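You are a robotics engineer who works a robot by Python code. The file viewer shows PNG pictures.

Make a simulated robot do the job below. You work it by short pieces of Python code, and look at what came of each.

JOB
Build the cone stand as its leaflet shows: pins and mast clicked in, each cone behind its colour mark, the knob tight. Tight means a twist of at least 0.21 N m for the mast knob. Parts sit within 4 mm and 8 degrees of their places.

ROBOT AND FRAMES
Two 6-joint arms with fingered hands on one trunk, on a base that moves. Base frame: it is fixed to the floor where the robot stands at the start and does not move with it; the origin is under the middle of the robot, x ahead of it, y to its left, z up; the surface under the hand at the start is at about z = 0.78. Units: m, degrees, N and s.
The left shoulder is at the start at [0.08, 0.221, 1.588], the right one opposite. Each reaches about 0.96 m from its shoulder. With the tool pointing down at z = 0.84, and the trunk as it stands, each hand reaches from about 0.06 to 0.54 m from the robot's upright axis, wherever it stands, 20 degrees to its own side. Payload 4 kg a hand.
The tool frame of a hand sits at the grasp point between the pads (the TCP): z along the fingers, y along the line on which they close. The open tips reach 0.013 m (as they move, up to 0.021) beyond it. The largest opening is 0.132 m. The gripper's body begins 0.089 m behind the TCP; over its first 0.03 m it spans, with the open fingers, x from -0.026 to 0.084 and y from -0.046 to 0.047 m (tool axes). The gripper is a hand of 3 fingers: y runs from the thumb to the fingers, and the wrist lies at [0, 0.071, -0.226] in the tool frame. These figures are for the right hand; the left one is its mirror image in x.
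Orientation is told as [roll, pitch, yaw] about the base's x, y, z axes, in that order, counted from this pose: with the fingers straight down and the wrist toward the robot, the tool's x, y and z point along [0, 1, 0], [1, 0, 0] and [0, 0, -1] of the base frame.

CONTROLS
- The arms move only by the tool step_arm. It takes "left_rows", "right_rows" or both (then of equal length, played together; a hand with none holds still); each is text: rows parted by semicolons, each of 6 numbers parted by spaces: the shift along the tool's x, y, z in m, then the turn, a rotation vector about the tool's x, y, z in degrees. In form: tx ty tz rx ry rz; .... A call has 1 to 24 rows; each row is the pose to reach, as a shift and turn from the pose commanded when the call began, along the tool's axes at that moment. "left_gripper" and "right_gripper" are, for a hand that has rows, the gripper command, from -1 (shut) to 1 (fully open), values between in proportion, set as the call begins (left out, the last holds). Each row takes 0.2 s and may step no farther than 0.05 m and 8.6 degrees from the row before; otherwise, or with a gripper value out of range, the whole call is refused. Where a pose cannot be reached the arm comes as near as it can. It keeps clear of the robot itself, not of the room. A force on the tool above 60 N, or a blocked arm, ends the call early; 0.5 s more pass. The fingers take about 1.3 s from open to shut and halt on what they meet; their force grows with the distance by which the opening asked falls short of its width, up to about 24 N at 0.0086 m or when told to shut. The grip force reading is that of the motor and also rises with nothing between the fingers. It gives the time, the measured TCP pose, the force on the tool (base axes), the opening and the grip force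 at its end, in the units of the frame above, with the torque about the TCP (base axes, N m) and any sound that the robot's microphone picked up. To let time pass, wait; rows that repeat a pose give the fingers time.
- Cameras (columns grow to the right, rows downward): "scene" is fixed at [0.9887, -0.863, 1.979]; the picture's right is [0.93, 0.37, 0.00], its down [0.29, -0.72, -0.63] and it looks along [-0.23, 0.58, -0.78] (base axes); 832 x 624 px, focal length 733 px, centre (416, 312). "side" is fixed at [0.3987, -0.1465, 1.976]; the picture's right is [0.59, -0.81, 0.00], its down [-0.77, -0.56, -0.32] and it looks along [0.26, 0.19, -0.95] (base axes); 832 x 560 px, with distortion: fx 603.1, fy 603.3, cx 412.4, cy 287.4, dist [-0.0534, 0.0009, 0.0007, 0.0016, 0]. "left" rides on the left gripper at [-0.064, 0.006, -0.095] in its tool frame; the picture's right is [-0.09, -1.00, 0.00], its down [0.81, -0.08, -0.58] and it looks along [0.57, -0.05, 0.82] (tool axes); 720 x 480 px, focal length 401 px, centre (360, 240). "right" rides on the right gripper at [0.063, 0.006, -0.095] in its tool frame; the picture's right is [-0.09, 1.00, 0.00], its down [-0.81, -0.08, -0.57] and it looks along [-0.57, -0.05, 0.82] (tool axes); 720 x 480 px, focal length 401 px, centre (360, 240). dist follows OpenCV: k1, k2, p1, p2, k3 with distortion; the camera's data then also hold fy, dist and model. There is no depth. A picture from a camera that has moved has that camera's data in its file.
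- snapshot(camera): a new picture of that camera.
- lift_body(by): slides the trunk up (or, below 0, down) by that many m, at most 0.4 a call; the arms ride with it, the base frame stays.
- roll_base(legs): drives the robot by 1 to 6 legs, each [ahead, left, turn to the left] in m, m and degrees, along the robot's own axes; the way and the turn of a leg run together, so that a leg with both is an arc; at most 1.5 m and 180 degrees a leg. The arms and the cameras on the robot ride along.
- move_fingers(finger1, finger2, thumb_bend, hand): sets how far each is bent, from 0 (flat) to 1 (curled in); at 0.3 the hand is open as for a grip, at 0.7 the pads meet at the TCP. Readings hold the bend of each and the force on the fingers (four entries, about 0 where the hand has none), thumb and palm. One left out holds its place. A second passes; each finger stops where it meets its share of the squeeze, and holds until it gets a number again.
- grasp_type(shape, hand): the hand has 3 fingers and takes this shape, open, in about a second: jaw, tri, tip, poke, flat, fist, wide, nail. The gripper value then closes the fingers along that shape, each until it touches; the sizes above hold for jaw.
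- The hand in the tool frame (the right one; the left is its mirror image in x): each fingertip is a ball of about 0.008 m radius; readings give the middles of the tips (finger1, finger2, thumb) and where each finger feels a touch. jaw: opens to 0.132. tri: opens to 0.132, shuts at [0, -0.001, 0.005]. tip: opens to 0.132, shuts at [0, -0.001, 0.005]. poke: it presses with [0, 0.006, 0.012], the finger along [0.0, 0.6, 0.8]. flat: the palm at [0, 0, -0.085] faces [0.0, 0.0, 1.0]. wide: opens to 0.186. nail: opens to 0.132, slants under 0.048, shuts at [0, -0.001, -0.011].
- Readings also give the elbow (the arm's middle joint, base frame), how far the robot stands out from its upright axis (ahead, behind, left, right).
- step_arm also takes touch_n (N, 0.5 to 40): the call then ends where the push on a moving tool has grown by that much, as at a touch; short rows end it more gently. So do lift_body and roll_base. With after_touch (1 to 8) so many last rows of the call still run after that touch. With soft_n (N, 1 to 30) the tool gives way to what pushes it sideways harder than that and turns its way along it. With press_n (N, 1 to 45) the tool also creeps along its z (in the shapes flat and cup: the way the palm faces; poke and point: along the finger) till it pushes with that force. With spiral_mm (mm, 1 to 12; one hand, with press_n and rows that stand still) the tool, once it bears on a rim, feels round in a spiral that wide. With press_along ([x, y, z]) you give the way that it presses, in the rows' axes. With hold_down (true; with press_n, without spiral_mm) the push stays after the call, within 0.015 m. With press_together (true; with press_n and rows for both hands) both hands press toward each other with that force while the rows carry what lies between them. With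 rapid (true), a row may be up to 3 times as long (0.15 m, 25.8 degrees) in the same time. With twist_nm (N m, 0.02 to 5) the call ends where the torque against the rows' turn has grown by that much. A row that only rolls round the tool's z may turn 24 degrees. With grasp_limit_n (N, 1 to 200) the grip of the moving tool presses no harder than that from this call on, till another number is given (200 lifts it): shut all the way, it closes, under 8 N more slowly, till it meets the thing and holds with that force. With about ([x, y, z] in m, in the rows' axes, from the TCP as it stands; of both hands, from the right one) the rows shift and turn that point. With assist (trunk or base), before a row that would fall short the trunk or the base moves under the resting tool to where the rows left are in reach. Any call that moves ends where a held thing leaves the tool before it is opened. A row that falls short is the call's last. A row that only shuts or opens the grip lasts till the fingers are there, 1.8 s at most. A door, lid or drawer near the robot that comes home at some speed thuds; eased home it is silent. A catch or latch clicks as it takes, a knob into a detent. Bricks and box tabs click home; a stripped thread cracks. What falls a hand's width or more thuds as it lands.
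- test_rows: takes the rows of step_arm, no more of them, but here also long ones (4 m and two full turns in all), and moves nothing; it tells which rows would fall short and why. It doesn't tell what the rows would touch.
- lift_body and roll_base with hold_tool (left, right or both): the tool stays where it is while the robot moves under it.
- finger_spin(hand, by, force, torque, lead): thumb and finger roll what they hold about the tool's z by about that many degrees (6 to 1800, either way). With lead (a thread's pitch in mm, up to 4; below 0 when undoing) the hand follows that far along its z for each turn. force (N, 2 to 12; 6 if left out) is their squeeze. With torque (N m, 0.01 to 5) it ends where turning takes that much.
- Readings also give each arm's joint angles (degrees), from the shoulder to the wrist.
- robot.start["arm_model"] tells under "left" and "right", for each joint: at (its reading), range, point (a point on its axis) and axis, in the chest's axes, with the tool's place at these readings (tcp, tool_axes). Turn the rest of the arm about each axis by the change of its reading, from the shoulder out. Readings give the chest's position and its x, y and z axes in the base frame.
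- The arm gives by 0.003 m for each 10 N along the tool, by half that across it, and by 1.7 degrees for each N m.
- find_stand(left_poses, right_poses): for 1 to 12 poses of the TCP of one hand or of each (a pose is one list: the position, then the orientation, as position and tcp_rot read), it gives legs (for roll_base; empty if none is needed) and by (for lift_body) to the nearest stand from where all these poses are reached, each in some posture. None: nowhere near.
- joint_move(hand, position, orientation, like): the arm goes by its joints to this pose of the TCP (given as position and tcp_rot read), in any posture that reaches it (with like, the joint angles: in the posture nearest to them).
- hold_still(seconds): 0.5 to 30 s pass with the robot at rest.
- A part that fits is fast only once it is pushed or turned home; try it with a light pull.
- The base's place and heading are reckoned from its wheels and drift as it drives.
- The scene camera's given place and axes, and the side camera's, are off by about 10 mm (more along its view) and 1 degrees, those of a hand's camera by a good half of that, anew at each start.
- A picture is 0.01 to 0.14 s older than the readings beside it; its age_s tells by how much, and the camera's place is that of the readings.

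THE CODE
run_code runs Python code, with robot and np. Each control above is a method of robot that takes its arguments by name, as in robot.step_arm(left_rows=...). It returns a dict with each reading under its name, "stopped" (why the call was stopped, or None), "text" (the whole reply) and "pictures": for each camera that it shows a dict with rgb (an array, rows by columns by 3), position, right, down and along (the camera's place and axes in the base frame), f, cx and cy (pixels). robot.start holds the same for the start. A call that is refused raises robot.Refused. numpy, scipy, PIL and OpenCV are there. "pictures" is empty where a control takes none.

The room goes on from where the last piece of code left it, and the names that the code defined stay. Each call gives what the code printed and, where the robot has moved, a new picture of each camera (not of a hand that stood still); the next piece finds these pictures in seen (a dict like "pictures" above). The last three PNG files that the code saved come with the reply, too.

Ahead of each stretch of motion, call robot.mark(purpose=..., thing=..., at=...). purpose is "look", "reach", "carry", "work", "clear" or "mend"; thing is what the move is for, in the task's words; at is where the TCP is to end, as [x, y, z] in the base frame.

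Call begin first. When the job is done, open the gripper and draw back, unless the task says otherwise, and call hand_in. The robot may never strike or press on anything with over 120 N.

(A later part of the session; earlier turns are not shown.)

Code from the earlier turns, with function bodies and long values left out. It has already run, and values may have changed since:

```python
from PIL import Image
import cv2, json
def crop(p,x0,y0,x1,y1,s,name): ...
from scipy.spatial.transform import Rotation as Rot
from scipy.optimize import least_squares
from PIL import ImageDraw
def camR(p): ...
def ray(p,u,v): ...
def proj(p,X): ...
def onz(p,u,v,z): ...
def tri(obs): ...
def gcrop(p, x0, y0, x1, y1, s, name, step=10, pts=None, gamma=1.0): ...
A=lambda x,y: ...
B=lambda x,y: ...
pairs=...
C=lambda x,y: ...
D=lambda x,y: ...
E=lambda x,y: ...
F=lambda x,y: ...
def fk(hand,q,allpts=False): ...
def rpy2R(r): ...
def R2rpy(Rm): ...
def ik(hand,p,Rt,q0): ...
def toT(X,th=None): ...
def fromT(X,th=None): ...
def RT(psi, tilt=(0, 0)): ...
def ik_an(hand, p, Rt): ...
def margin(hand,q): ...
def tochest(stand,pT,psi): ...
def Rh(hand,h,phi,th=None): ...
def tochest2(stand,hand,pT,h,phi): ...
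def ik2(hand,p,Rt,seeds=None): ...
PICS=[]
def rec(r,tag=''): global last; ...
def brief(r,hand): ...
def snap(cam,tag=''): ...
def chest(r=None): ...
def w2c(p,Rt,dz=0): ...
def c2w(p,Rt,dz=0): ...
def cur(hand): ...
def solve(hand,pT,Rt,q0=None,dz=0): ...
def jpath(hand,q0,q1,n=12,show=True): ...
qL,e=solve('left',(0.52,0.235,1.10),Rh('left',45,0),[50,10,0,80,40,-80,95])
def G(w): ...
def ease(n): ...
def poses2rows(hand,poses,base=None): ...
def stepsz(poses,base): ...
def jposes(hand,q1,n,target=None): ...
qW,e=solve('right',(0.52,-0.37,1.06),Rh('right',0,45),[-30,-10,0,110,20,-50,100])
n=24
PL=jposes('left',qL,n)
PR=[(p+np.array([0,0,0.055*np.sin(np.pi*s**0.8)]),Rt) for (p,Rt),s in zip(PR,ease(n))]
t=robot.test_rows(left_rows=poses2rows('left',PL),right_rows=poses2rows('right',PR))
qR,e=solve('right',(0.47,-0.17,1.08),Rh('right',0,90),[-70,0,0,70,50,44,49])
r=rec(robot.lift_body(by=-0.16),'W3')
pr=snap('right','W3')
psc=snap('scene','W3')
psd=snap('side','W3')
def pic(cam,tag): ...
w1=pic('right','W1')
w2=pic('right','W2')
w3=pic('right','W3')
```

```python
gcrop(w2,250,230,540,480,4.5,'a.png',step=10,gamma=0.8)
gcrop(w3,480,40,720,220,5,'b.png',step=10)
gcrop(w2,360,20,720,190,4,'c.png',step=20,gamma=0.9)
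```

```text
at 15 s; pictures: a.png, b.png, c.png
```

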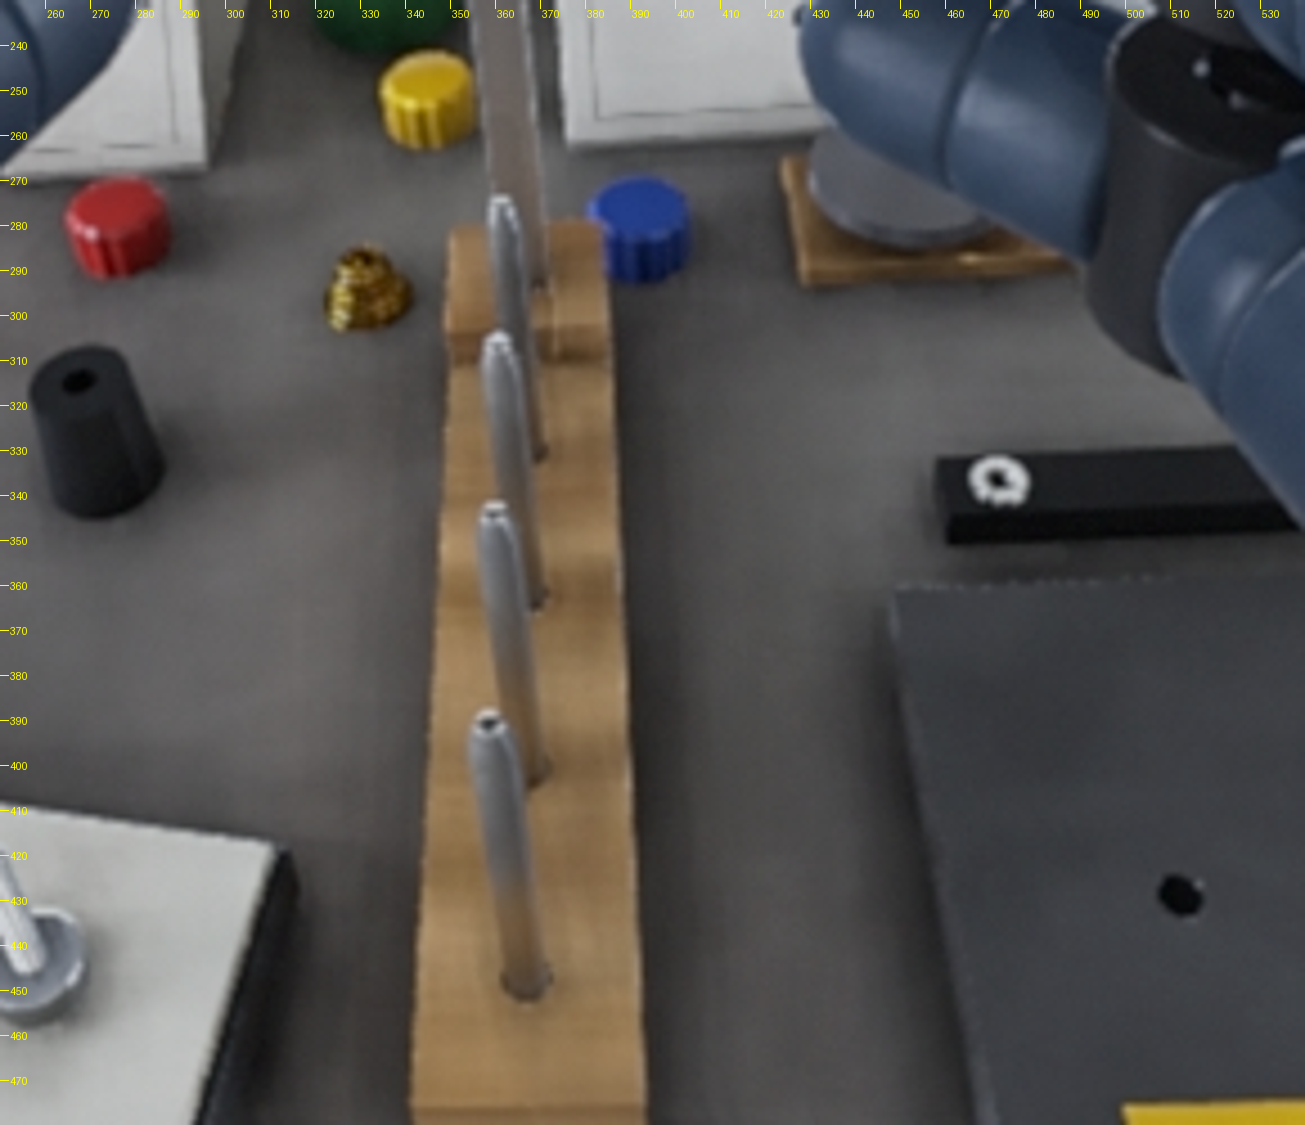

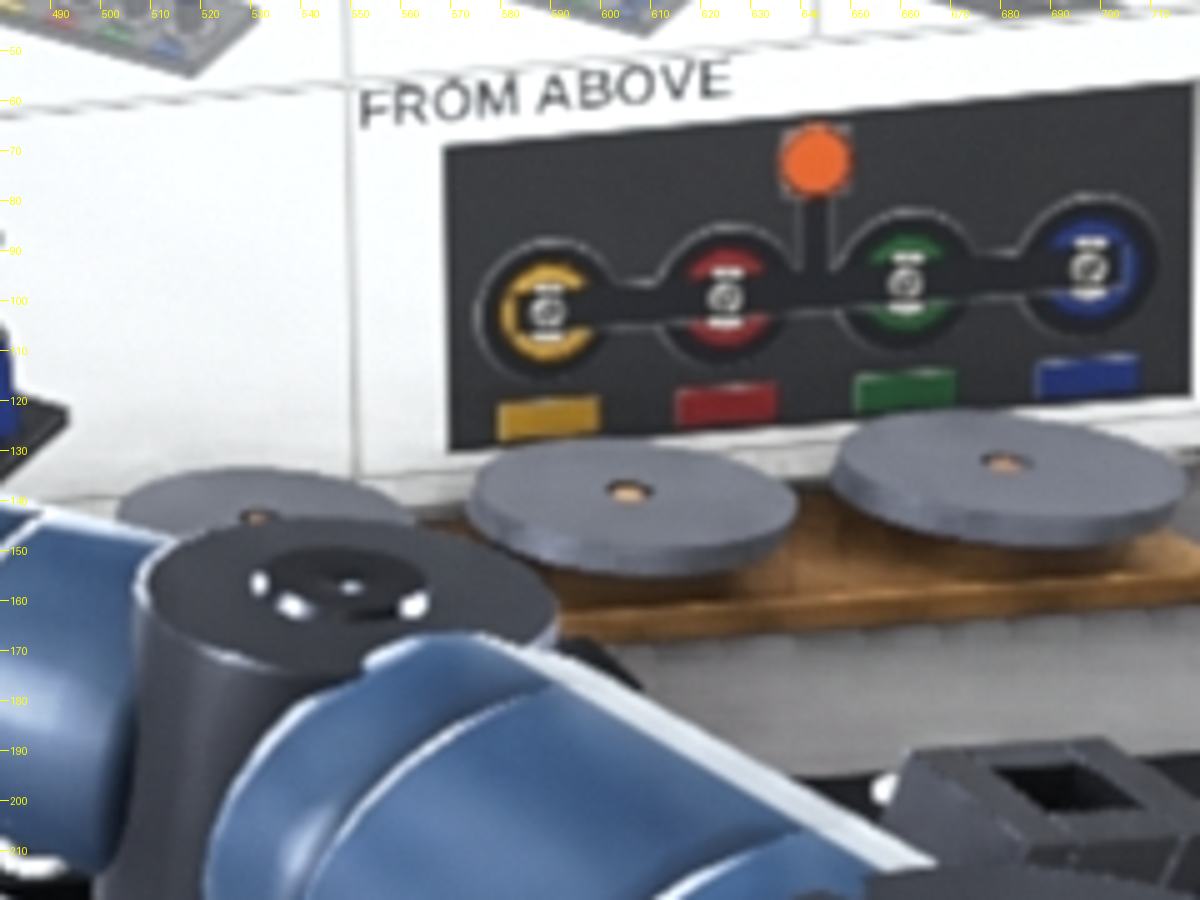

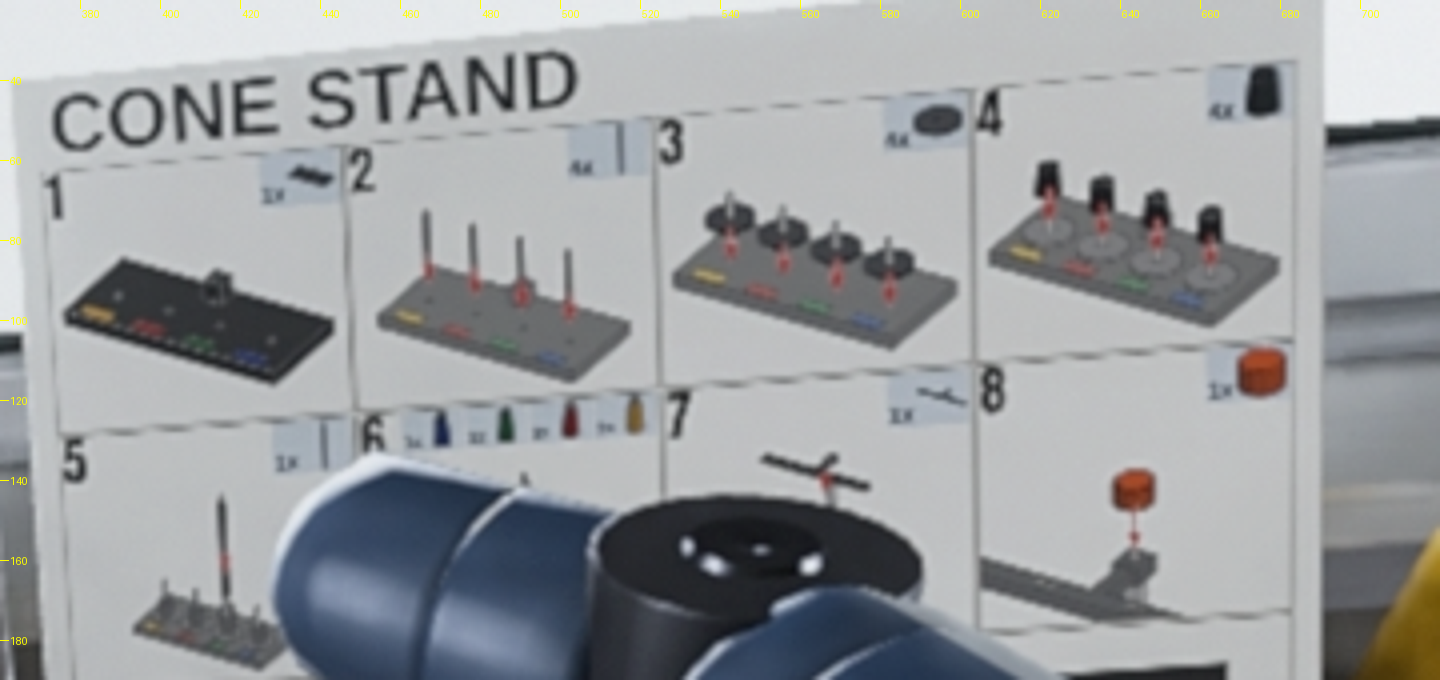

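```python
def blob(p,u,v,rad=6,kind='dark'):
    a=p['rgb'].astype(float); x0=max(int(u-rad),0); y0=max(int(v-rad),0); w=a[y0:int(v+rad)+1,x0:int(u+rad)+1]
    yy,xx=np.mgrid[y0:y0+w.shape[0],x0:x0+w.shape[1]]+0.5
    m=(xx-u)**2+(yy-v)**2<=rad*rad
    if kind=='dark':
        g=w.mean(2); bg=np.percentile(g[m],70); lo=g[m].min(); wt=np.clip((bg-g)/(bg-lo),0,1); wt=np.clip((wt-0.25)/0.5,0,1)
    elif kind=='ring':
        g=w.mean(2); hi=np.percentile(g[m],92); lo=np.percentile(g[m],10); wt=np.clip(((g-lo)/(hi-lo)-0.25)/0.5,0,1)
        from scipy.ndimage import binary_fill_holes
        wt=np.maximum(wt,cv2.erode(binary_fill_holes(wt>0.4).astype(np.uint8),np.ones((3,3),np.uint8)))
    else:
        ch=w-w.mean(2,keepdims=True); c=ch[int(v)-y0,int(u)-x0]; g=ch@c/(c@c); wt=np.clip((g-0.25)/0.5,0,1)
        from scipy.ndimage import label
        lb,_=label(wt>0); wt=wt*(lb==lb[int(v)-y0,int(u)-x0])
    wt=wt*m
    return float((wt*xx).sum()/wt.sum()),float((wt*yy).sum()/wt.sum())
def sheet(items,name,half=22,s=6,cols=5,gamma=0.85):
    ims=[]
    for lab,p,u,v in items:
        x0,y0=int(round(u))-half,int(round(v))-half
        im=gcrop(p,x0,y0,x0+2*half,y0+2*half,s,None,step=10,pts=[(u,v)],gamma=gamma)
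        ImageDraw.Draw(im).text((40,2*half*s-14),'%s %.1f %.1f'%(lab,u,v),fill=(0,255,0)); ims.append(im)
    W=2*half*s; rows=(len(ims)+cols-1)//cols
    out=Image.new('RGB',(W*min(cols,len(ims)),W*rows))
    for i,im in enumerate(ims): out.paste(im,((i%cols)*W,(i//cols)*W))
    out.save(name)
ar=pic('right','afterroll'); al=pic('left','afterroll'); l1=pic('left','W1'); l3=pic('left','W3')
sheet([('ar blue',ar,247,102),('ar red',ar,137,203),('ar k4',ar,425,128),('ar knob',ar,410,26),('w1 knob',w1,613,19),
       ('w2 mast',w2,350,127),('w2 green',w2,327,171),('w3 green',w3,310,50),('w3 redk',w3,247,168),('w2 tl',w2,363,40),
       ('al greenk',al,269,97),('sd blue',psd,660,371),('sc blue',psc,431.5,501.5),('sd mast',psd,419,248),('sc mast',psc,470.4,231.3)],'a.png',half=24,s=5)
sheet([('f1',w3,460,168),('f2',w3,455,240),('th',w3,250,220),('f1',ar,645,150),('f2',ar,617,228),('th',ar,92,235)],'b.png',half=45,s=5,cols=3)
sheet([('f1',l3,228,193),('f2',l3,236,258),('th',l3,463,247),('f1',al,70,185),('f2',al,100,252),('th',al,600,258)],'c.png',half=45,s=5,cols=3)
```

```text
at 15 s; pictures: a.png, b.png, c.png
```

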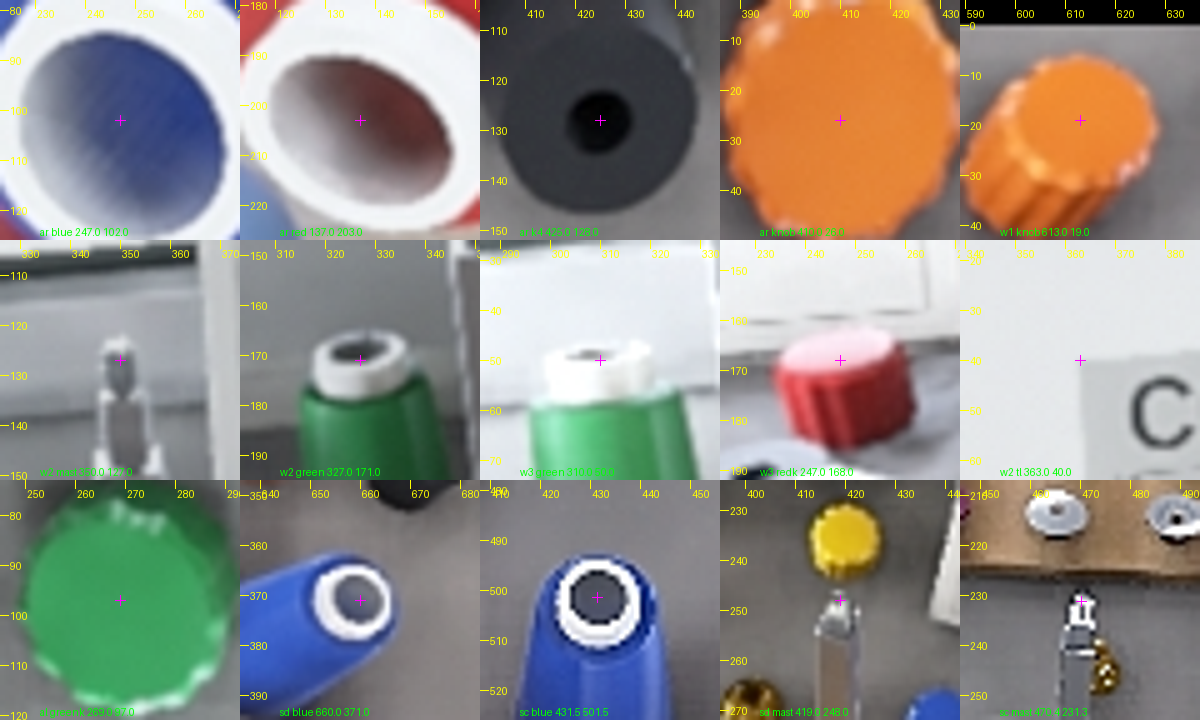

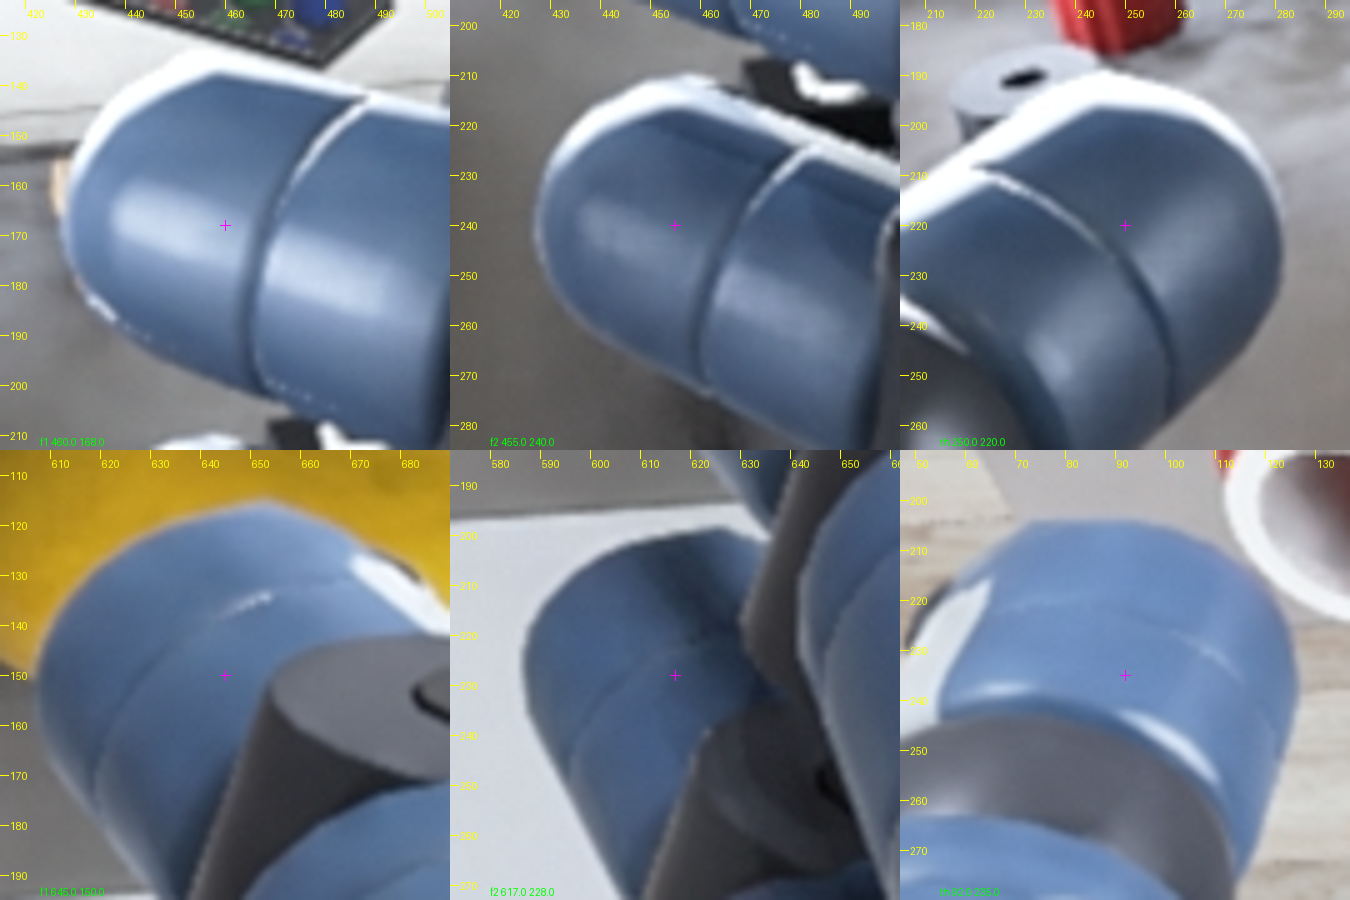

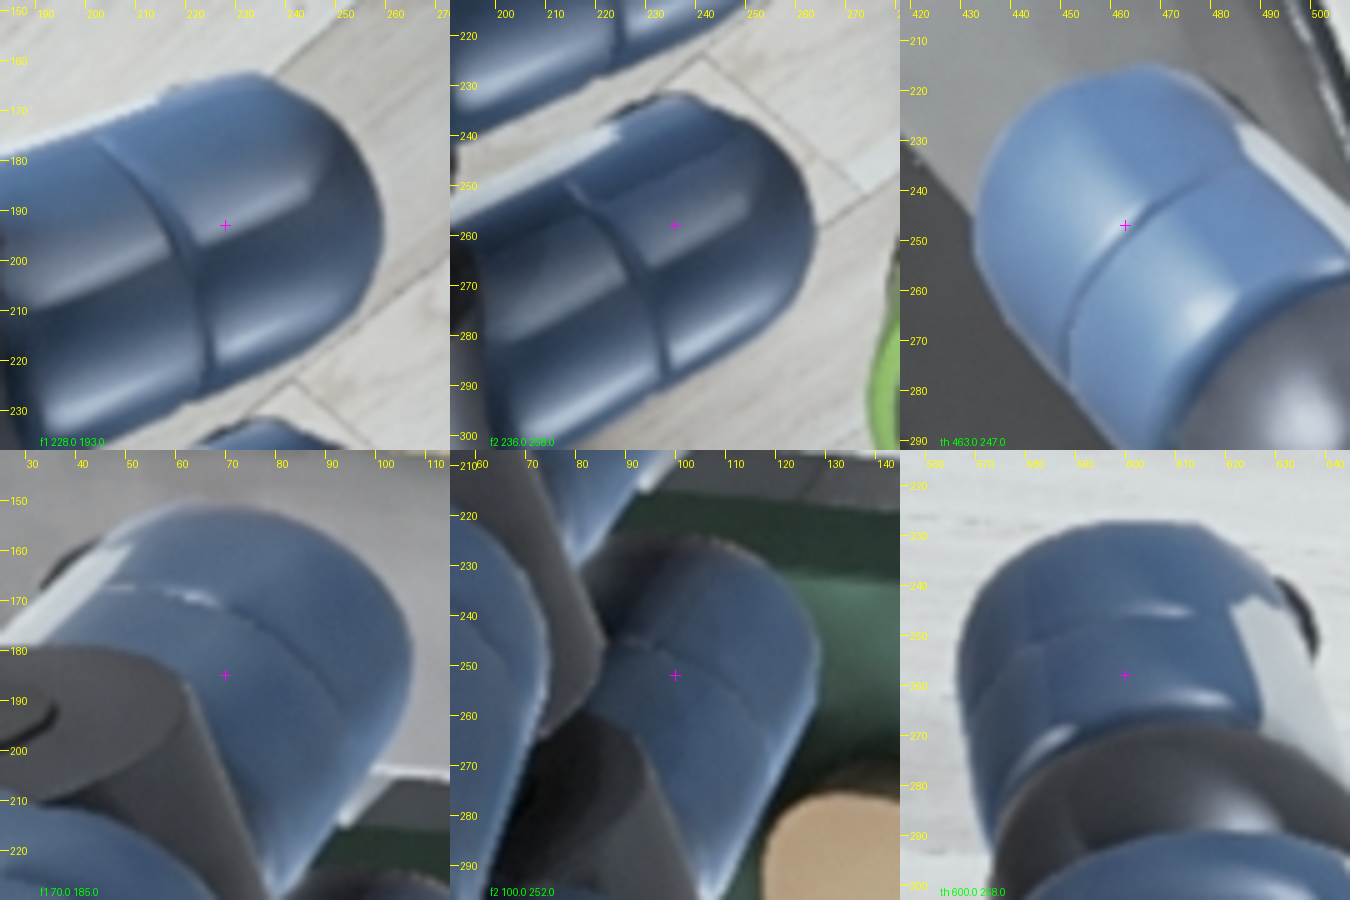

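```python
OBS=[]  # (pic,name,u,v,sigma)
def add(p,name,uv,sig=0.7,kind=None,rad=5):
    if kind: 
        uv2=blob(p,*uv,rad,kind); uv2=blob(p,*uv2,rad,kind) if kind in('dark','ring') else uv2
        if np.hypot(uv2[0]-uv[0],uv2[1]-uv[1])>1.6: print('moved',p.get('cam'),p.get('tag'),name,np.round(uv,1),np.round(uv2,1))
        uv=uv2
    OBS.append((p,name,uv[0],uv[1],sig))
Z=lambda x0,y0,s:(lambda x,y:(x0+x/s,y0+y/s))
for k,(a,b) in pairs.items():
    if k in('tab_fr','tab_fl','nutR','bc1','rack_far_r','lf2_tr','mast'): continue
    sg=1.0 if k.endswith('b') or k.startswith('lf') or k.startswith('p') else 0.5
    kd='dark' if k in('h1','h2','h3','h4') else None
    add(psd,k,a,0.3 if kd else sg,kd,3.5); add(psc,k,b,0.3 if kd else sg,kd,3.5)
add(psd,'blue',(659.7,370.6),0.5); add(psc,'blue',(431.5,501.4),0.5)
add(psd,'mast',(418.8,247.5),0.7); add(psc,'mast',(470.5,230.5),0.7); add(w2,'mast',(349.3,123.5),1)
for k,a,b in [('my',(444.5,402.5),(358.5,346.5)),('mr',(480.5,414.5),(353.5,377)),('mg',(516.5,426.5),(348.7,409)),('mb',(553,438.7),(343.7,443.5)),
              ('ty',(257,321),(394.7,204.7)),('tr',(283.3,335.6),(387.3,223.3)),('tg',(311,351),(379.6,243)),('tb',(338.5,366.5),(371,263.7))]:
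    add(psd,k,a,0.3,'col',14); add(psc,k,b,0.3,'col',14)
z=Z(0,0,4)
for k,uv,sg in [('p4',(362,354),1),('p3',(346,555),1),('p2',(327,766),1),('p1',(314,985),1),('p4b',(590,524),.7),('p3b',(582,689),.7),('p2b',(573,859),.7),('k3',(135,451),.5),('redk',(187,177),.7),('bluek',(748,182),.7),('lf_bl',(703,61),1.2),('mb_fr',(657,232),.7)]: add(w1,k,z(*uv),sg)
add(w1,'tb',z(165,1175),0.5,'col',28)
z=Z(220,0,4)
for k,uv in [('d1',(157,120)),('d2',(442,99)),('d3',(736,76)),('d4',(1034,53)),('hub',(599,309)),('e1',(178,533)),('e2',(464,515)),('e3',(754,497)),('e4',(1050,478)),('sock',(658,674))]: add(w1,k,z(*uv),0.5)
add(w1,'h2',z(514,937),0.4,'dark',7)
for k,uv in [('my',(207,1141)),('mr',(521,1127)),('mg',(841,1114))]: add(w1,k,z(*uv),0.4,'col',30)
add(w1,'knob',(613.6,18.3),0.8)
z=Z(280,100,5)
for k,uv,sg in [('p1',(249,463),.5),('p2',(279,287),.5),('p3',(298,154),.6),('p4',(319,52),.6),('p1b',(335,1046),.5),('bluek',(538,303),.7),('rk_l',(146,1197),.7),('rk_r',(518,1186),.9),('mb_fr',(475,271),.7)]: add(w3,k,z(*uv),sg)
z=Z(480,40,5)
for k,uv,sg in [('d2',(629,491),.5),('d3',(1005,462),.5),('d1',(258,516),.7),('sock',(1068,788),.6)]: add(w3,k,z(*uv),sg)
add(w3,'redk',(246.6,166.3),0.8); add(w3,'green',(308.5,49),1.2)
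z=Z(250,230,4.5)
for k,uv,sg in [('p1',(489,721),.5),('p2',(494,512),.5),('p3',(498,341),.6),('p4',(501,204),.6),('p1b',(527,979),.6),('e1',(999,480),.5),('k3',(79,381),.5),('redk',(117,210),.7),('bluek',(641,210),.7),('yelk',(427,82),.8),('lf_bl',(568,146),1),('lf2_br',(207,168),1),('rk_l',(413,1107),.7),('rk_r',(645,1103),.8),('mb_fr',(603,219),1.2)]: add(w2,k,z(*uv),sg)
add(w2,'h1',z(1181,895),0.4,'dark',8); add(w2,'green',(326.6,169.3),0.7); add(w2,'lf_tl',(363,40),1)
add(ar,'blue',(247.2,104.5),1.2); add(ar,'red',(137.3,204.2),1.2); add(ar,'k4',(424.7,128.3),0.6,'dark',10); add(ar,'knob',(410.3,25),1.2)
add(al,'k2',(389,25),.6,'dark',10); add(al,'k1',(375,197),.6,'dark',8); add(al,'greenk',(269.5,98),1.2)
add(l1,'k2',(387,37),.5,'dark',6); add(l1,'k3',(681,152),.6,'dark',6); add(l3,'k2',(405,88),.6,'dark',12)
for k,uv in [('ty',(461,102)),('tr',(483,157))]: add(l1,k,uv,0.5,'col',30)
add(l1,'tg',(502,203),0.5,'col',22)
for k,uv in [('ty',(512,176)),('tr',(538,246))]: add(l3,k,uv,0.6,'col',40)
SIL=[] # (pic,finger index,u,v)
def sil(p,i,org,off,pts):
    for x,y in pts: SIL.append((p,i,org[0]+(x-off[0])/5,org[1]+(y-off[1])/5))
sil(w3,0,(415,123),(0,0),[(63,215),(75,165),(110,105),(160,62),(80,285),(130,335)])
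sil(w3,1,(410,195),(450,0),[(535,232),(545,175),(585,118),(635,85),(550,290),(595,338)])
sil(w3,2,(205,175),(900,0),[(1283,255),(1272,195),(1235,130),(1180,88),(1270,315),(1240,350)])
sil(ar,0,(600,105),(0,450),[(38,690),(55,620),(105,560),(180,515),(50,760)])
sil(ar,1,(572,183),(450,450),[(523,665),(535,610),(580,560),(650,535),(530,720)])
sil(ar,2,(47,190),(900,450),[(1298,685),(1285,620),(1240,565),(1170,528),(1285,745)])
sil(l3,0,(183,148),(0,0),[(384,228),(372,170),(335,115),(290,85),(370,285),(330,330)])
sil(l3,1,(191,213),(450,0),[(817,235),(808,185),(775,135),(730,108),(803,290),(770,328)])
sil(l3,2,(418,202),(900,0),[(974,228),(990,165),(1035,105),(1095,72),(990,290)])
sil(al,0,(25,140),(0,450),[(413,655),(398,600),(355,548),(290,515),(403,715)])
sil(al,1,(55,207),(450,450),[(821,660),(808,610),(770,565),(720,542),(815,705)])
sil(al,2,(555,213),(900,450),[(956,665),(968,605),(1010,555),(1075,528),(962,725)])
for q in PICS:
    if 'tcp' in q: print(q['cam'],q['tag'],q['Rt'].T@(q['position']-q['tcp']),(camR(q)@q['Rt']).ravel())
```

```text
moved left W1 k2 [387  37] [388.7  37.7]
moved left W3 tr [538 246] [538.9 247.4]
right afterroll [ 0.063   0.0065 -0.0969] [-0.0895  0.996   0.     -0.814  -0.0732 -0.5763 -0.574  -0.0517  0.8172]
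left afterroll [-0.0639  0.0052 -0.0929] [-0.0909 -0.9958 -0.0005  0.814  -0.0741 -0.5762  0.5737 -0.0527  0.8174]
right W1 [ 0.0636  0.0056 -0.0957] [-0.0929  0.9956  0.0004 -0.8148 -0.0758 -0.5747 -0.5722 -0.0537  0.8184]
left W1 [-0.0647  0.0063 -0.0946] [-0.09   -0.996   0.0031  0.8153 -0.0754 -0.5742  0.5721 -0.0491  0.8187]
right W2 [ 0.0648  0.0062 -0.0952] [-0.0905  0.9959  0.0012 -0.8156 -0.0734 -0.5741 -0.5716 -0.053   0.8189]
right W3 [ 0.0646  0.0056 -0.0933] [-0.091   0.9958  0.0012 -0.8149 -0.0737 -0.575  -0.5726 -0.0533  0.8182]
left W3 [-0.0625  0.0025 -0.094 ] [-0.0912 -0.9958  0.0022  0.8148 -0.0759 -0.5747  0.5725 -0.0506  0.8183]
at 15 s; pictures: none, as the robot has not moved
```

```python
def orth(M):
    U,_,V=np.linalg.svd(M); return U@V
MN={'right':(np.array([0.0635,0.006,-0.095]),orth(np.array([[-0.0915,0.9958,0.0007],[-0.815,-0.0745,-0.5748],[-0.5724,-0.053,0.8183]]))),
    'left':(np.array([-0.0635,0.006,-0.095]),orth(np.array([[-0.0915,-0.9958,0.0007],[0.815,-0.0745,-0.5748],[0.5724,-0.053,0.8183]])))}
def rv(v): return Rot.from_rotvec(v).as_matrix()
def toolprior(p):
    t,M=MN[p['cam']]; R1=orth(camR(p)).T@M; Rm=orth(R1+p['Rt']); p1=p['position']-R1@t
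    return 0.5*(p1+p['tcp']),Rm
def mkcam(p,tp,Rt,he):
    q=dict(p); t,M=he; q['position']=tp+Rt@t; Cm=M@Rt.T; q['right'],q['down'],q['along']=Cm; return q
HE={h:MN[h] for h in MN}; LM={}; FIX={}
EXTRA=[]
def BA(verbose=True,th=2.0):
    global HE,LM,FIX,BALL
    names=sorted({o[1] for o in OBS}); cnt={n:sum(o[1]==n for o in OBS) for n in names}
    names=[n for n in names if cnt[n]>1]; obs=[o for o in OBS if o[1] in names]
    pl=[]
    for o in obs:
        if not any(o[0] is q for q in pl): pl.append(o[0])
    pid={id(q):i for i,q in enumerate(pl)}; ni={n:i for i,n in enumerate(names)}
    X0=np.array([LM[n] if n in LM else tri([(o[0],o[2],o[3]) for o in obs if o[1]==n])[0] for n in names])
    pri=[toolprior(q) if 'tcp' in q else (np.array(q['position']),orth(camR(q))) for q in pl]
    # undistorted normalised obs
    nrm=[]
    for o in obs:
        d=camR(o[0])@ray(o[0],o[2],o[3])[1]; d=np.linalg.solve(camR(o[0])@camR(o[0]).T,d); nrm.append(d[:2]/d[2])
    nrm=np.array(nrm); oi=np.array([pid[id(o[0])] for o in obs]); oj=np.array([ni[o[1]] for o in obs]); ow=np.array([o[0]['f']/o[4] for o in obs])
    NP=len(pl)
    def unpack(x):
        he={h:(MN[h][0]+x[6*i:6*i+3],rv(x[6*i+3:6*i+6])@MN[h][1]) for i,h in enumerate(['right','left'])}
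        d=x[13:13+6*NP].reshape(NP,6); X=X0+x[13+6*NP:].reshape(-1,3); cs=[];Cs=[];tools=[]
        dR=Rot.from_rotvec(d[:,3:]).as_matrix()
        for i,q in enumerate(pl):
            if 'tcp' in q:
                tp=pri[i][0]+d[i,:3]; Rt=dR[i]@pri[i][1]; t,M=he[q['cam']]; cs.append(tp+Rt@t); Cs.append(M@Rt.T); tools.append((tp,Rt))
            else: cs.append(pri[i][0]+d[i,:3]); Cs.append(pri[i][1]@dR[i].T); tools.append(None)
        return he,d,X,np.array(cs),np.array(Cs),tools
    sw=np.array([[1/0.0007]*3+[1/np.radians(0.1)]*3 if 'tcp' in q else [1/0.03]*3+[1/np.radians(2)]*3 for q in pl])
    sd_=np.array([[(s[2]-360)/400.6,(s[3]-240)/400.6,1] for s in SIL]); sd_/=np.linalg.norm(sd_,axis=1,keepdims=True)
    stip=np.array([s[0]['tips'][s[1]] for s in SIL]); sr=np.array([s[0]['cam']=='right' for s in SIL])
    def f(x,parts=False):
        he,d,X,cs,Cs,_=unpack(x)
        q=np.einsum('nij,nj->ni',Cs[oi],X[oj]-cs[oi]); r1=(q[:,:2]/q[:,2:]-nrm)*ow[:,None]
        r2=np.zeros(len(SIL))
        for h,m in(('right',sr),('left',~sr)):
            c=(stip[m]-he[h][0])@he[h][1].T; r2[m]=(np.linalg.norm(np.cross(c,sd_[m]),axis=1)-0.008-x[12])/0.0008
        r3=np.r_[x[0:3]/0.006,x[3:6]/0.012,x[6:9]/0.006,x[9:12]/0.012,x[12]/0.001]
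        ex=[e({n:X[ni[n]] for n in names}) for e in EXTRA]
        if parts: return r1,r2
        return np.r_[r1.ravel(),r2,r3,(d*sw).ravel(),np.concatenate(ex) if ex else []]
    s=least_squares(f,np.zeros(13+6*NP+3*len(names)),x_scale=0.001,loss='soft_l1',f_scale=2.0,max_nfev=25)
    HE,d,X,cs,Cs,tools=unpack(s.x); BALL=0.008+s.x[12]
    LM.update({n:X[ni[n]] for n in names})
    for i,q in enumerate(pl):
        c=dict(q); c.pop('cal',None); c['position']=cs[i]; c['right'],c['down'],c['along']=Cs[i]; q['cal']=c; q['tool']=tools[i]
        if 'tcp' not in q: FIX[q['cam']]=c
    r1,r2=f(s.x,True)
    if verbose:
        print('rms',np.sqrt((r1**2).mean()),'sil mm',np.sqrt((r2**2).mean())*0.8,'ball',BALL)
        cov=np.linalg.inv(s.jac.T@s.jac); sg=np.sqrt(np.diag(cov))
        for i,h in enumerate(['right','left']): print(h,s.x[6*i:6*i+3]*1000,np.degrees(s.x[6*i+3:6*i+6]),'+-',sg[6*i:6*i+3]*1000,np.degrees(sg[6*i+3:6*i+6]))
        for i,q in enumerate(pl): print(q['cam'],q['tag'],np.round(d[i,:3]*1000,1),np.round(np.degrees(d[i,3:]),2))
        for o,rr in zip(obs,r1):
            if np.abs(rr).max()>th: print('  out',o[0]['cam'],o[0]['tag'],o[1],np.round(rr*o[4],1))
def same_z(ns,s): return lambda L:np.array([(L[n][2]-np.mean([L[m][2] for m in ns if m in L]))/s for n in ns if n in L])
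def row(ns,pitch,s): return lambda L:np.r_[np.concatenate([(L[a]-2*L[b]+L[c])/s for a,b,c in zip(ns,ns[1:],ns[2:])]),([(np.linalg.norm(L[ns[0]]-L[ns[-1]])-3*pitch)/s] if pitch else [])]
EXTRA+= [same_z(['h1','h2','h3','h4'],0.0002),same_z(['my','mr','mg','mb'],0.0002),same_z(['e1','e2','e3','e4'],0.0002),same_z(['d1','d2','d3','d4'],0.0003),same_z(['k1','k2','k3','k4'],0.0004),
  same_z(['p1','p2','p3','p4'],0.0003),same_z(['p1b','p2b','p3b','p4b','rk_l','rk_r'],0.0003),same_z(['red','blue','green','yellow'],0.0005),same_z(['ty','tr','tg','tb'],0.0003),same_z(['redk','bluek','yelk','greenk'],0.0005),
  row(['h1','h2','h3','h4'],None,0.0001),row(['my','mr','mg','mb'],None,0.0001),row(['e1','e2','e3','e4'],None,0.0001),row(['p1b','p2b','p3b','p4b'],None,0.0002)]
import time; t0=time.time(); BA(); print(time.time()-t0)
TH=np.degrees(np.arctan2(*(LM['h4']-LM['h1']+LM['mb']-LM['my'])[[0,1]]*[1,-1])); print('TH',TH)
for k in LM: print(k,toT(LM[k]))
```

```text
rms 9.177754874558223 sil mm 0.9160271295403206 ball 0.007652584463588452
right [-4.5126  0.7659  1.0402] [-0.1036  0.2038  0.3632] +- [0.554  0.4452 0.8151] [0.1852 0.1438 0.138 ]
left [-2.2259 -3.6198  3.458 ] [ 0.2135  0.1548 -0.1188] +- [0.7174 0.7478 0.6002] [0.2244 0.2881 0.2104]
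side W3 [ 3.2 -1.6 -0.7] [ 0.06 -0.1  -0.78]
scene W3 [-2.   2.5 -1.9] [ 0.   -0.1  -0.22]
right W2 [-1.5  1.1  0.6] [ 0.05 -0.    0.07]
right W1 [-5.1  0.5 -0.1] [-0.06  0.02  0.16]
right W3 [0.1 1.7 2.4] [-0.01 -0.12  0.16]
right afterroll [-0.7  2.8 -1.4] [0.04 0.01 0.01]
left afterroll [-8.4 -0.5  0.9] [-0.    0.1   0.02]
left W1 [-9.9 -0.8  0.5] [-0.05  0.16 -0.09]
left W3 [-8.3 -0.8  0.6] [-0.03  0.06 -0.07]
  out side W3 d1 [7.2 6.6]
  out scene W3 d1 [-8.2 -0.1]
  out side W3 d2 [6.5 6.4]
  out scene W3 d2 [-8.3 -0.1]
  out side W3 d3 [5.7 6. ]
  out scene W3 d3 [-8.2 -0.7]
  out scene W3 d4 [-1.9 -3.9]
  out scene W3 k3 [1.1 0.1]
  out scene W3 bluek [-1.  -0.9]
  out side W3 redk [1.4 0.4]
  out scene W3 yelk [-1.3 -0.8]
  out side W3 green [0.4 1.1]
  out scene W3 green [-1.1 -0.3]
  out side W3 k1 [-1.1 -0.2]
  out scene W3 k1 [1.7 1.5]
  out side W3 k2 [ 0.6 -1.4]
  out scene W3 k2 [2.5 1.1]
  out side W3 yellow [-2.6 -0.4]
  out side W3 lf_br [-3.5 -0.4]
  out scene W3 lf_tl [-2.8 -0.8]
  out side W3 lf_tr [-5.3 -0.6]
  out side W3 mast [0.3 1.4]
  out scene W3 mast [-1.4 -1. ]
  out side W3 ty [-0.2 -1.4]
  out scene W3 ty [2.2 0.3]
  out side W3 tr [-0.3 -1.2]
  out scene W3 tr [1.9 0.2]
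  out scene W3 tg [0.8 0.2]
  out side W3 tb [-0.6  0. ]
  out right W1 p1 [-2.1 -0.3]
  out right W1 mb_fr [ 0.9 -4.4]
  out right W1 d1 [9.9 0.3]
  out right W1 d2 [12.3  0.9]
  out right W1 d3 [12.4  0.9]
  out right W1 d4 [ 0.6 -4.2]
  out right W1 mg [-1.1 -0.2]
  out right W3 d2 [-49.1  -5.4]
  out right W3 d3 [-50.2  -4. ]
  out right W3 d1 [-48.8  -6.9]
  out right W3 sock [1.5 1.1]
  out right W2 k3 [-1.5  1.1]
  out right W2 h1 [-0.1  3.3]
  out left afterroll k1 [3.5 2.8]
  out left afterroll greenk [ 4.6 -0.4]
  out left W1 tg [-1.1  1.4]
9.35233211517334
TH 16.954505677236963
blue [ 0.681  -0.6208  0.8944]
bluek [ 0.7659 -0.1781  0.8098]
d1 [ 0.7584 -0.2713  0.8313]
d2 [ 0.759  -0.3421  0.8289]
d3 [ 0.7605 -0.4124  0.827 ]
d4 [ 0.7727 -0.4741  0.8194]
e1 [ 0.6682 -0.2573  0.8006]
e2 [ 0.6681 -0.329   0.8006]
e3 [ 0.668  -0.4007  0.8006]
e4 [ 0.6679 -0.4724  0.8006]
green [ 0.8981 -0.0939  0.8995]
greenk [0.6024 0.2822 0.8105]
h1 [ 0.5605 -0.2667  0.8049]
h2 [ 0.5605 -0.3384  0.8048]
h3 [ 0.5604 -0.41    0.8048]
h4 [ 0.5603 -0.4816  0.8047]
hub [ 0.7193 -0.3652  0.8031]
k1 [0.5245 0.3496 0.815 ]
k2 [0.5342 0.2322 0.819 ]
k3 [ 0.6952 -0.0321  0.8211]
k4 [ 0.7723 -0.666   0.8187]
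knob [ 0.7637 -0.6064  0.8048]
lf2_br [ 0.8119 -0.0431  0.796 ]
lf_bl [ 0.8127 -0.1579  0.7974]
lf_br [ 0.819  -0.5698  0.7808]
lf_tl [ 0.962  -0.1563  1.0532]
lf_tr [ 0.9741 -0.5674  1.0364]
mast [ 0.717  -0.146   1.0256]
mb [ 0.5164 -0.4827  0.8036]
mb_fr [ 0.747  -0.1653  0.825 ]
mg [ 0.5163 -0.4105  0.8036]
mr [ 0.5162 -0.3382  0.8036]
my [ 0.5161 -0.2659  0.8036]
p1 [ 0.545  -0.1461  0.8941]
p1b [ 0.5464 -0.1458  0.8158]
p2 [ 0.5862 -0.1461  0.8941]
p2b [ 0.5875 -0.1458  0.8158]
p3 [ 0.628  -0.146   0.8941]
p3b [ 0.6287 -0.1459  0.8158]
p4 [ 0.6695 -0.1464  0.8942]
p4b [ 0.67   -0.1459  0.8158]
red [ 0.6103 -0.668   0.8946]
redk [ 0.7793 -0.0253  0.8099]
rk_l [ 0.5251 -0.126   0.8158]
rk_r [ 0.5245 -0.1662  0.8157]
sock [ 0.6121 -0.374   0.8356]
tb [ 0.5166 -0.0453  0.8072]
tg [0.5284 0.0169 0.807 ]
tr [0.5419 0.0802 0.8069]
ty [0.5538 0.1428 0.807 ]
yelk [ 0.8316 -0.1133  0.8102]
yellow [ 0.9213 -0.6725  0.8907]
at 15 s; pictures: none, as the robot has not moved
```

```python
OBS[:]=[(o[0],{'d1':'d2','d2':'d3','d3':'d4'}[o[1]],*o[2:]) if (o[0] is w3 and o[1] in('d1','d2','d3')) else o for o in OBS]
LM.clear(); BA()
TH=np.degrees(np.arctan2(*(LM['h4']-LM['h1']+LM['mb']-LM['my'])[[0,1]]*[1,-1])); print('TH',TH)
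for k in LM: print(k,toT(LM[k]))
```

```text
rms 2.1555101186460948 sil mm 1.23594708631795 ball 0.0077252122357349675
right [-3.6485  0.2917  0.1663] [-0.044   0.1136  0.2632] +- [0.5912 0.462  0.8923] [0.1848 0.136  0.1357]
left [-0.8729 -3.3917  4.3035] [ 0.1304  0.1297 -0.0737] +- [0.8189 0.8397 0.6415] [0.2434 0.3335 0.2586]
side W3 [ 2.7 -1.4 -0.7] [ 0.03 -0.11 -0.59]
scene W3 [-0.6  1.8 -0.9] [ 0.03 -0.08 -0.15]
right W2 [-0.7  1.3  0.5] [ 0.04 -0.01  0.06]
right W1 [-5.1  1.1 -0.7] [-0.03  0.02  0.21]
right W3 [0.  1.4 2.7] [ 0.01 -0.05  0.04]
right afterroll [-0.4  3.  -1.5] [0.03 0.01 0.  ]
left afterroll [-6.  -0.9  0.9] [-0.01  0.07  0.01]
left W1 [-8.2 -0.8  0.2] [-0.03  0.14 -0.08]
left W3 [-6.4 -0.5  0.1] [-0.01  0.05 -0.05]
  out scene W3 h1 [0.3 0.7]
  out side W3 h4 [-1.  0.]
  out scene W3 e4 [-0.8 -1.1]
  out side W3 d1 [1.3 0.1]
  out side W3 d3 [1.1 0.4]
  out scene W3 d3 [-1.2 -0.8]
  out scene W3 d4 [-1.4 -1.1]
  out side W3 k3 [ 0.3 -1.1]
  out scene W3 k3 [1.5 0.2]
  out side W3 bluek [1.4 0.5]
  out scene W3 bluek [-1.2 -0.6]
  out side W3 redk [2.3 0.2]
  out scene W3 yelk [-1.8 -0.9]
  out side W3 green [1.3 1.4]
  out scene W3 green [-1.8 -0.2]
  out side W3 k1 [-1.5 -0.3]
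  out scene W3 k1 [1.5 2.2]
  out side W3 k2 [ 1.6 -3. ]
  out scene W3 k2 [3.5 1.5]
  out side W3 yellow [-3.  0.]
  out side W3 lf_br [-3.3  0.1]
  out scene W3 lf_tl [-3.2 -0.7]
  out side W3 lf_tr [-4.7 -0.1]
  out side W3 mast [0.6 1.5]
  out scene W3 mast [-1.8 -1.1]
  out side W3 my [-0.7  0. ]
  out side W3 ty [ 0.1 -2.6]
  out scene W3 ty [2.8 0.4]
  out side W3 tr [-0.  -2.4]
  out scene W3 tr [2.5 0.3]
  out side W3 tb [-0.9 -0.2]
  out right W1 p4b [0.1 1.7]
  out right W1 mb_fr [ 2.7 -5.7]
  out right W1 tb [0.7 1.8]
  out right W1 mg [-1.1 -0.3]
  out right W1 knob [-0.5 -1.7]
  out right W2 k3 [-1.9  0.9]
  out right W2 mb_fr [-0.8 -2.7]
  out right W2 h1 [-0.4  3.8]
  out right W2 lf_tl [-2.9 -0.6]
  out right afterroll k4 [-0.  -1.4]
  out left afterroll k2 [ 1.6 -0.3]
  out left afterroll k1 [8.9 5. ]
  out left afterroll greenk [10.2  1.2]
  out left W1 ty [-1.2 -0.2]
  out left W1 tg [-3.4  2.6]
  out left W3 ty [-1.3  1.1]
  out left W3 tr [-0.8  1.8]
TH 17.040147329550518
blue [ 0.6801 -0.6214  0.8934]
bluek [ 0.7651 -0.1797  0.8103]
d1 [ 0.7741 -0.2561  0.8124]
d2 [ 0.7738 -0.3291  0.8124]
d3 [ 0.7737 -0.4029  0.8122]
d4 [ 0.7736 -0.4763  0.8121]
e1 [ 0.6674 -0.2581  0.8012]
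e2 [ 0.6673 -0.3297  0.8011]
e3 [ 0.6672 -0.4013  0.8011]
e4 [ 0.6671 -0.4729  0.8011]
green [ 0.8961 -0.0957  0.9009]
greenk [0.6013 0.2814 0.8112]
h1 [ 0.5597 -0.2674  0.8043]
h2 [ 0.5596 -0.3386  0.8041]
h3 [ 0.5595 -0.4098  0.8038]
h4 [ 0.5595 -0.4811  0.8036]
hub [ 0.7186 -0.3658  0.8033]
k1 [0.5229 0.3511 0.8124]
k2 [0.5361 0.2311 0.8193]
k3 [ 0.6954 -0.0328  0.8217]
k4 [ 0.7719 -0.6666  0.8183]
knob [ 0.7629 -0.6072  0.8052]
lf2_br [ 0.8111 -0.0437  0.7961]
lf_bl [ 0.8124 -0.1592  0.7979]
lf_br [ 0.818  -0.5706  0.7806]
lf_tl [ 0.9611 -0.1571  1.0535]
lf_tr [ 0.9734 -0.5682  1.0362]
mast [ 0.7157 -0.1466  1.0263]
mb [ 0.5155 -0.4832  0.8027]
mb_fr [ 0.7482 -0.1675  0.8247]
mg [ 0.5154 -0.4107  0.8027]
mr [ 0.5154 -0.3383  0.8027]
my [ 0.5154 -0.2657  0.8027]
p1 [ 0.5446 -0.1469  0.8947]
p1b [ 0.5462 -0.1465  0.8156]
p2 [ 0.5858 -0.1472  0.8947]
p2b [ 0.5872 -0.1464  0.8156]
p3 [ 0.6275 -0.1473  0.8947]
p3b [ 0.6283 -0.1463  0.8156]
p4 [ 0.6689 -0.1479  0.8948]
p4b [ 0.6693 -0.1462  0.8156]
red [ 0.6092 -0.6687  0.8941]
redk [ 0.7788 -0.027   0.8106]
rk_l [ 0.5249 -0.1266  0.8155]
rk_r [ 0.5243 -0.1671  0.8154]
sock [ 0.6106 -0.3751  0.8362]
tb [ 0.5156 -0.0452  0.8073]
tg [0.5271 0.0168 0.8072]
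tr [0.5427 0.0799 0.8072]
ty [0.5545 0.1425 0.8073]
yelk [ 0.8302 -0.1138  0.8109]
yellow [ 0.9214 -0.6726  0.8886]
at 15 s; pictures: none, as the robot has not moved
```

```python
import scipy.optimize as so
class _S: pass
def GN(f,x0,it=8,c=2.5,eps=1e-6):
    x=np.array(x0,float)
    for k in range(it):
        r=f(x); J=np.empty((len(r),len(x)))
        for i in range(len(x)):
            xx=x.copy(); xx[i]+=eps; J[:,i]=(f(xx)-r)/eps
        for inner in range(1 if k==0 else 6):
            rr=r if inner==0 else r+J@dx
            w=np.ones(len(r)) if k==0 else 1/np.sqrt(1+(rr/c)**2)
            dx=-np.linalg.lstsq(J*w[:,None],r*w,rcond=None)[0]
        x+=dx
        if k>1 and np.abs(dx).max()<2e-5: break
    s=_S(); s.x=x; s.jac=J*w[:,None]; s.fun=f(x); return s
def least_squares(f,x0,**kw):
    if kw.get('loss')=='soft_l1': return GN(f,x0)
    return so.least_squares(f,x0,**kw)
LM.clear(); t0=time.time(); BA(); print(time.time()-t0)
TH=np.degrees(np.arctan2(*(LM['h4']-LM['h1']+LM['mb']-LM['my'])[[0,1]]*[1,-1])); print('TH',TH)
for k in LM: print(k,toT(LM[k]))
```

```text
rms 0.29434129238744716 sil mm 0.4439383522962003 ball 0.008063005700895277
right [-6.4186  0.7405  5.0064] [ 0.0556 -0.0572  0.0745] +- [0.4039 0.3202 0.5337] [0.1305 0.0991 0.0907]
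left [-4.0793 -5.2228  3.9273] [ 0.5801  0.6978 -0.1134] +- [0.5991 0.4558 0.5337] [0.1863 0.1493 0.1366]
side W3 [ 9.5 -2.6  0. ] [ 0.14 -0.07 -1.41]
scene W3 [-6.6 -1.1  3.4] [-0.31 -0.14 -1.13]
right W2 [-0.1 -0.2  0.2] [-0.   -0.04  0.01]
right W1 [-0.1  0.1 -0.3] [ 0.03  0.01 -0.03]
right W3 [ 0.5  0.2 -0.2] [-0.05  0.01 -0.  ]
right afterroll [-0.1 -0.1  0. ] [-0.    0.01  0.01]
left afterroll [ 0.  -0.1  0.1] [-0.01 -0.    0.01]
left W1 [-0.4 -0.   0.1] [-0.    0.02  0.02]
left W3 [0.1 0.2 0.1] [-0.01 -0.01 -0.02]
1.4407005310058594
TH 16.310977593508078
blue [ 0.6894 -0.6186  0.8929]
bluek [ 0.7786 -0.1731  0.7992]
d1 [ 0.7864 -0.2507  0.8034]
d2 [ 0.7862 -0.3244  0.8034]
d3 [ 0.7864 -0.3987  0.8034]
d4 [ 0.7865 -0.4727  0.8033]
e1 [ 0.6781 -0.2536  0.7936]
e2 [ 0.6782 -0.3256  0.7935]
e3 [ 0.6782 -0.3976  0.7935]
e4 [ 0.6782 -0.4696  0.7935]
green [ 0.9124 -0.0884  0.8927]
greenk [0.6137 0.2909 0.7992]
h1 [ 0.5691 -0.2638  0.8026]
h2 [ 0.5692 -0.3357  0.8026]
h3 [ 0.5692 -0.4076  0.8026]
h4 [ 0.5691 -0.4796  0.8026]
hub [ 0.7305 -0.3617  0.7949]
k1 [0.5332 0.3502 0.8166]
k2 [0.5401 0.2364 0.8166]
k3 [ 0.7037 -0.0286  0.8165]
k4 [ 0.781  -0.6637  0.8166]
knob [ 0.7734 -0.6042  0.7984]
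lf2_br [ 0.828  -0.0367  0.7835]
lf_bl [ 0.8268 -0.1517  0.7853]
lf_br [ 0.8273 -0.5722  0.7865]
lf_tl [ 0.9783 -0.1527  1.0465]
lf_tr [ 0.9805 -0.5712  1.0435]
mast [ 0.7306 -0.1415  1.019 ]
mb [ 0.5251 -0.4801  0.8026]
mb_fr [ 0.7504 -0.1615  0.8203]
mg [ 0.5251 -0.408   0.8026]
mr [ 0.5251 -0.3358  0.8026]
my [ 0.5251 -0.2637  0.8026]
p1 [ 0.5544 -0.1419  0.8866]
p1b [ 0.5539 -0.1418  0.8085]
p2 [ 0.5962 -0.1418  0.8866]
p2b [ 0.5962 -0.1417  0.8085]
p3 [ 0.6385 -0.1416  0.8866]
p3b [ 0.6384 -0.1416  0.8085]
p4 [ 0.6805 -0.1418  0.8866]
p4b [ 0.6806 -0.1416  0.8085]
red [ 0.619  -0.666   0.8928]
redk [ 0.7922 -0.0175  0.799 ]
rk_l [ 0.5322 -0.1218  0.8085]
rk_r [ 0.5318 -0.1626  0.8085]
sock [ 0.6212 -0.3716  0.8287]
tb [ 0.5259 -0.0426  0.8032]
tg [0.5375 0.0202 0.8033]
tr [0.5489 0.083  0.8032]
ty [0.5604 0.146  0.8032]
yelk [ 0.8461 -0.108   0.7992]
yellow [ 0.9289 -0.6737  0.8929]
at 15 s; pictures: none, as the robot has not moved
```

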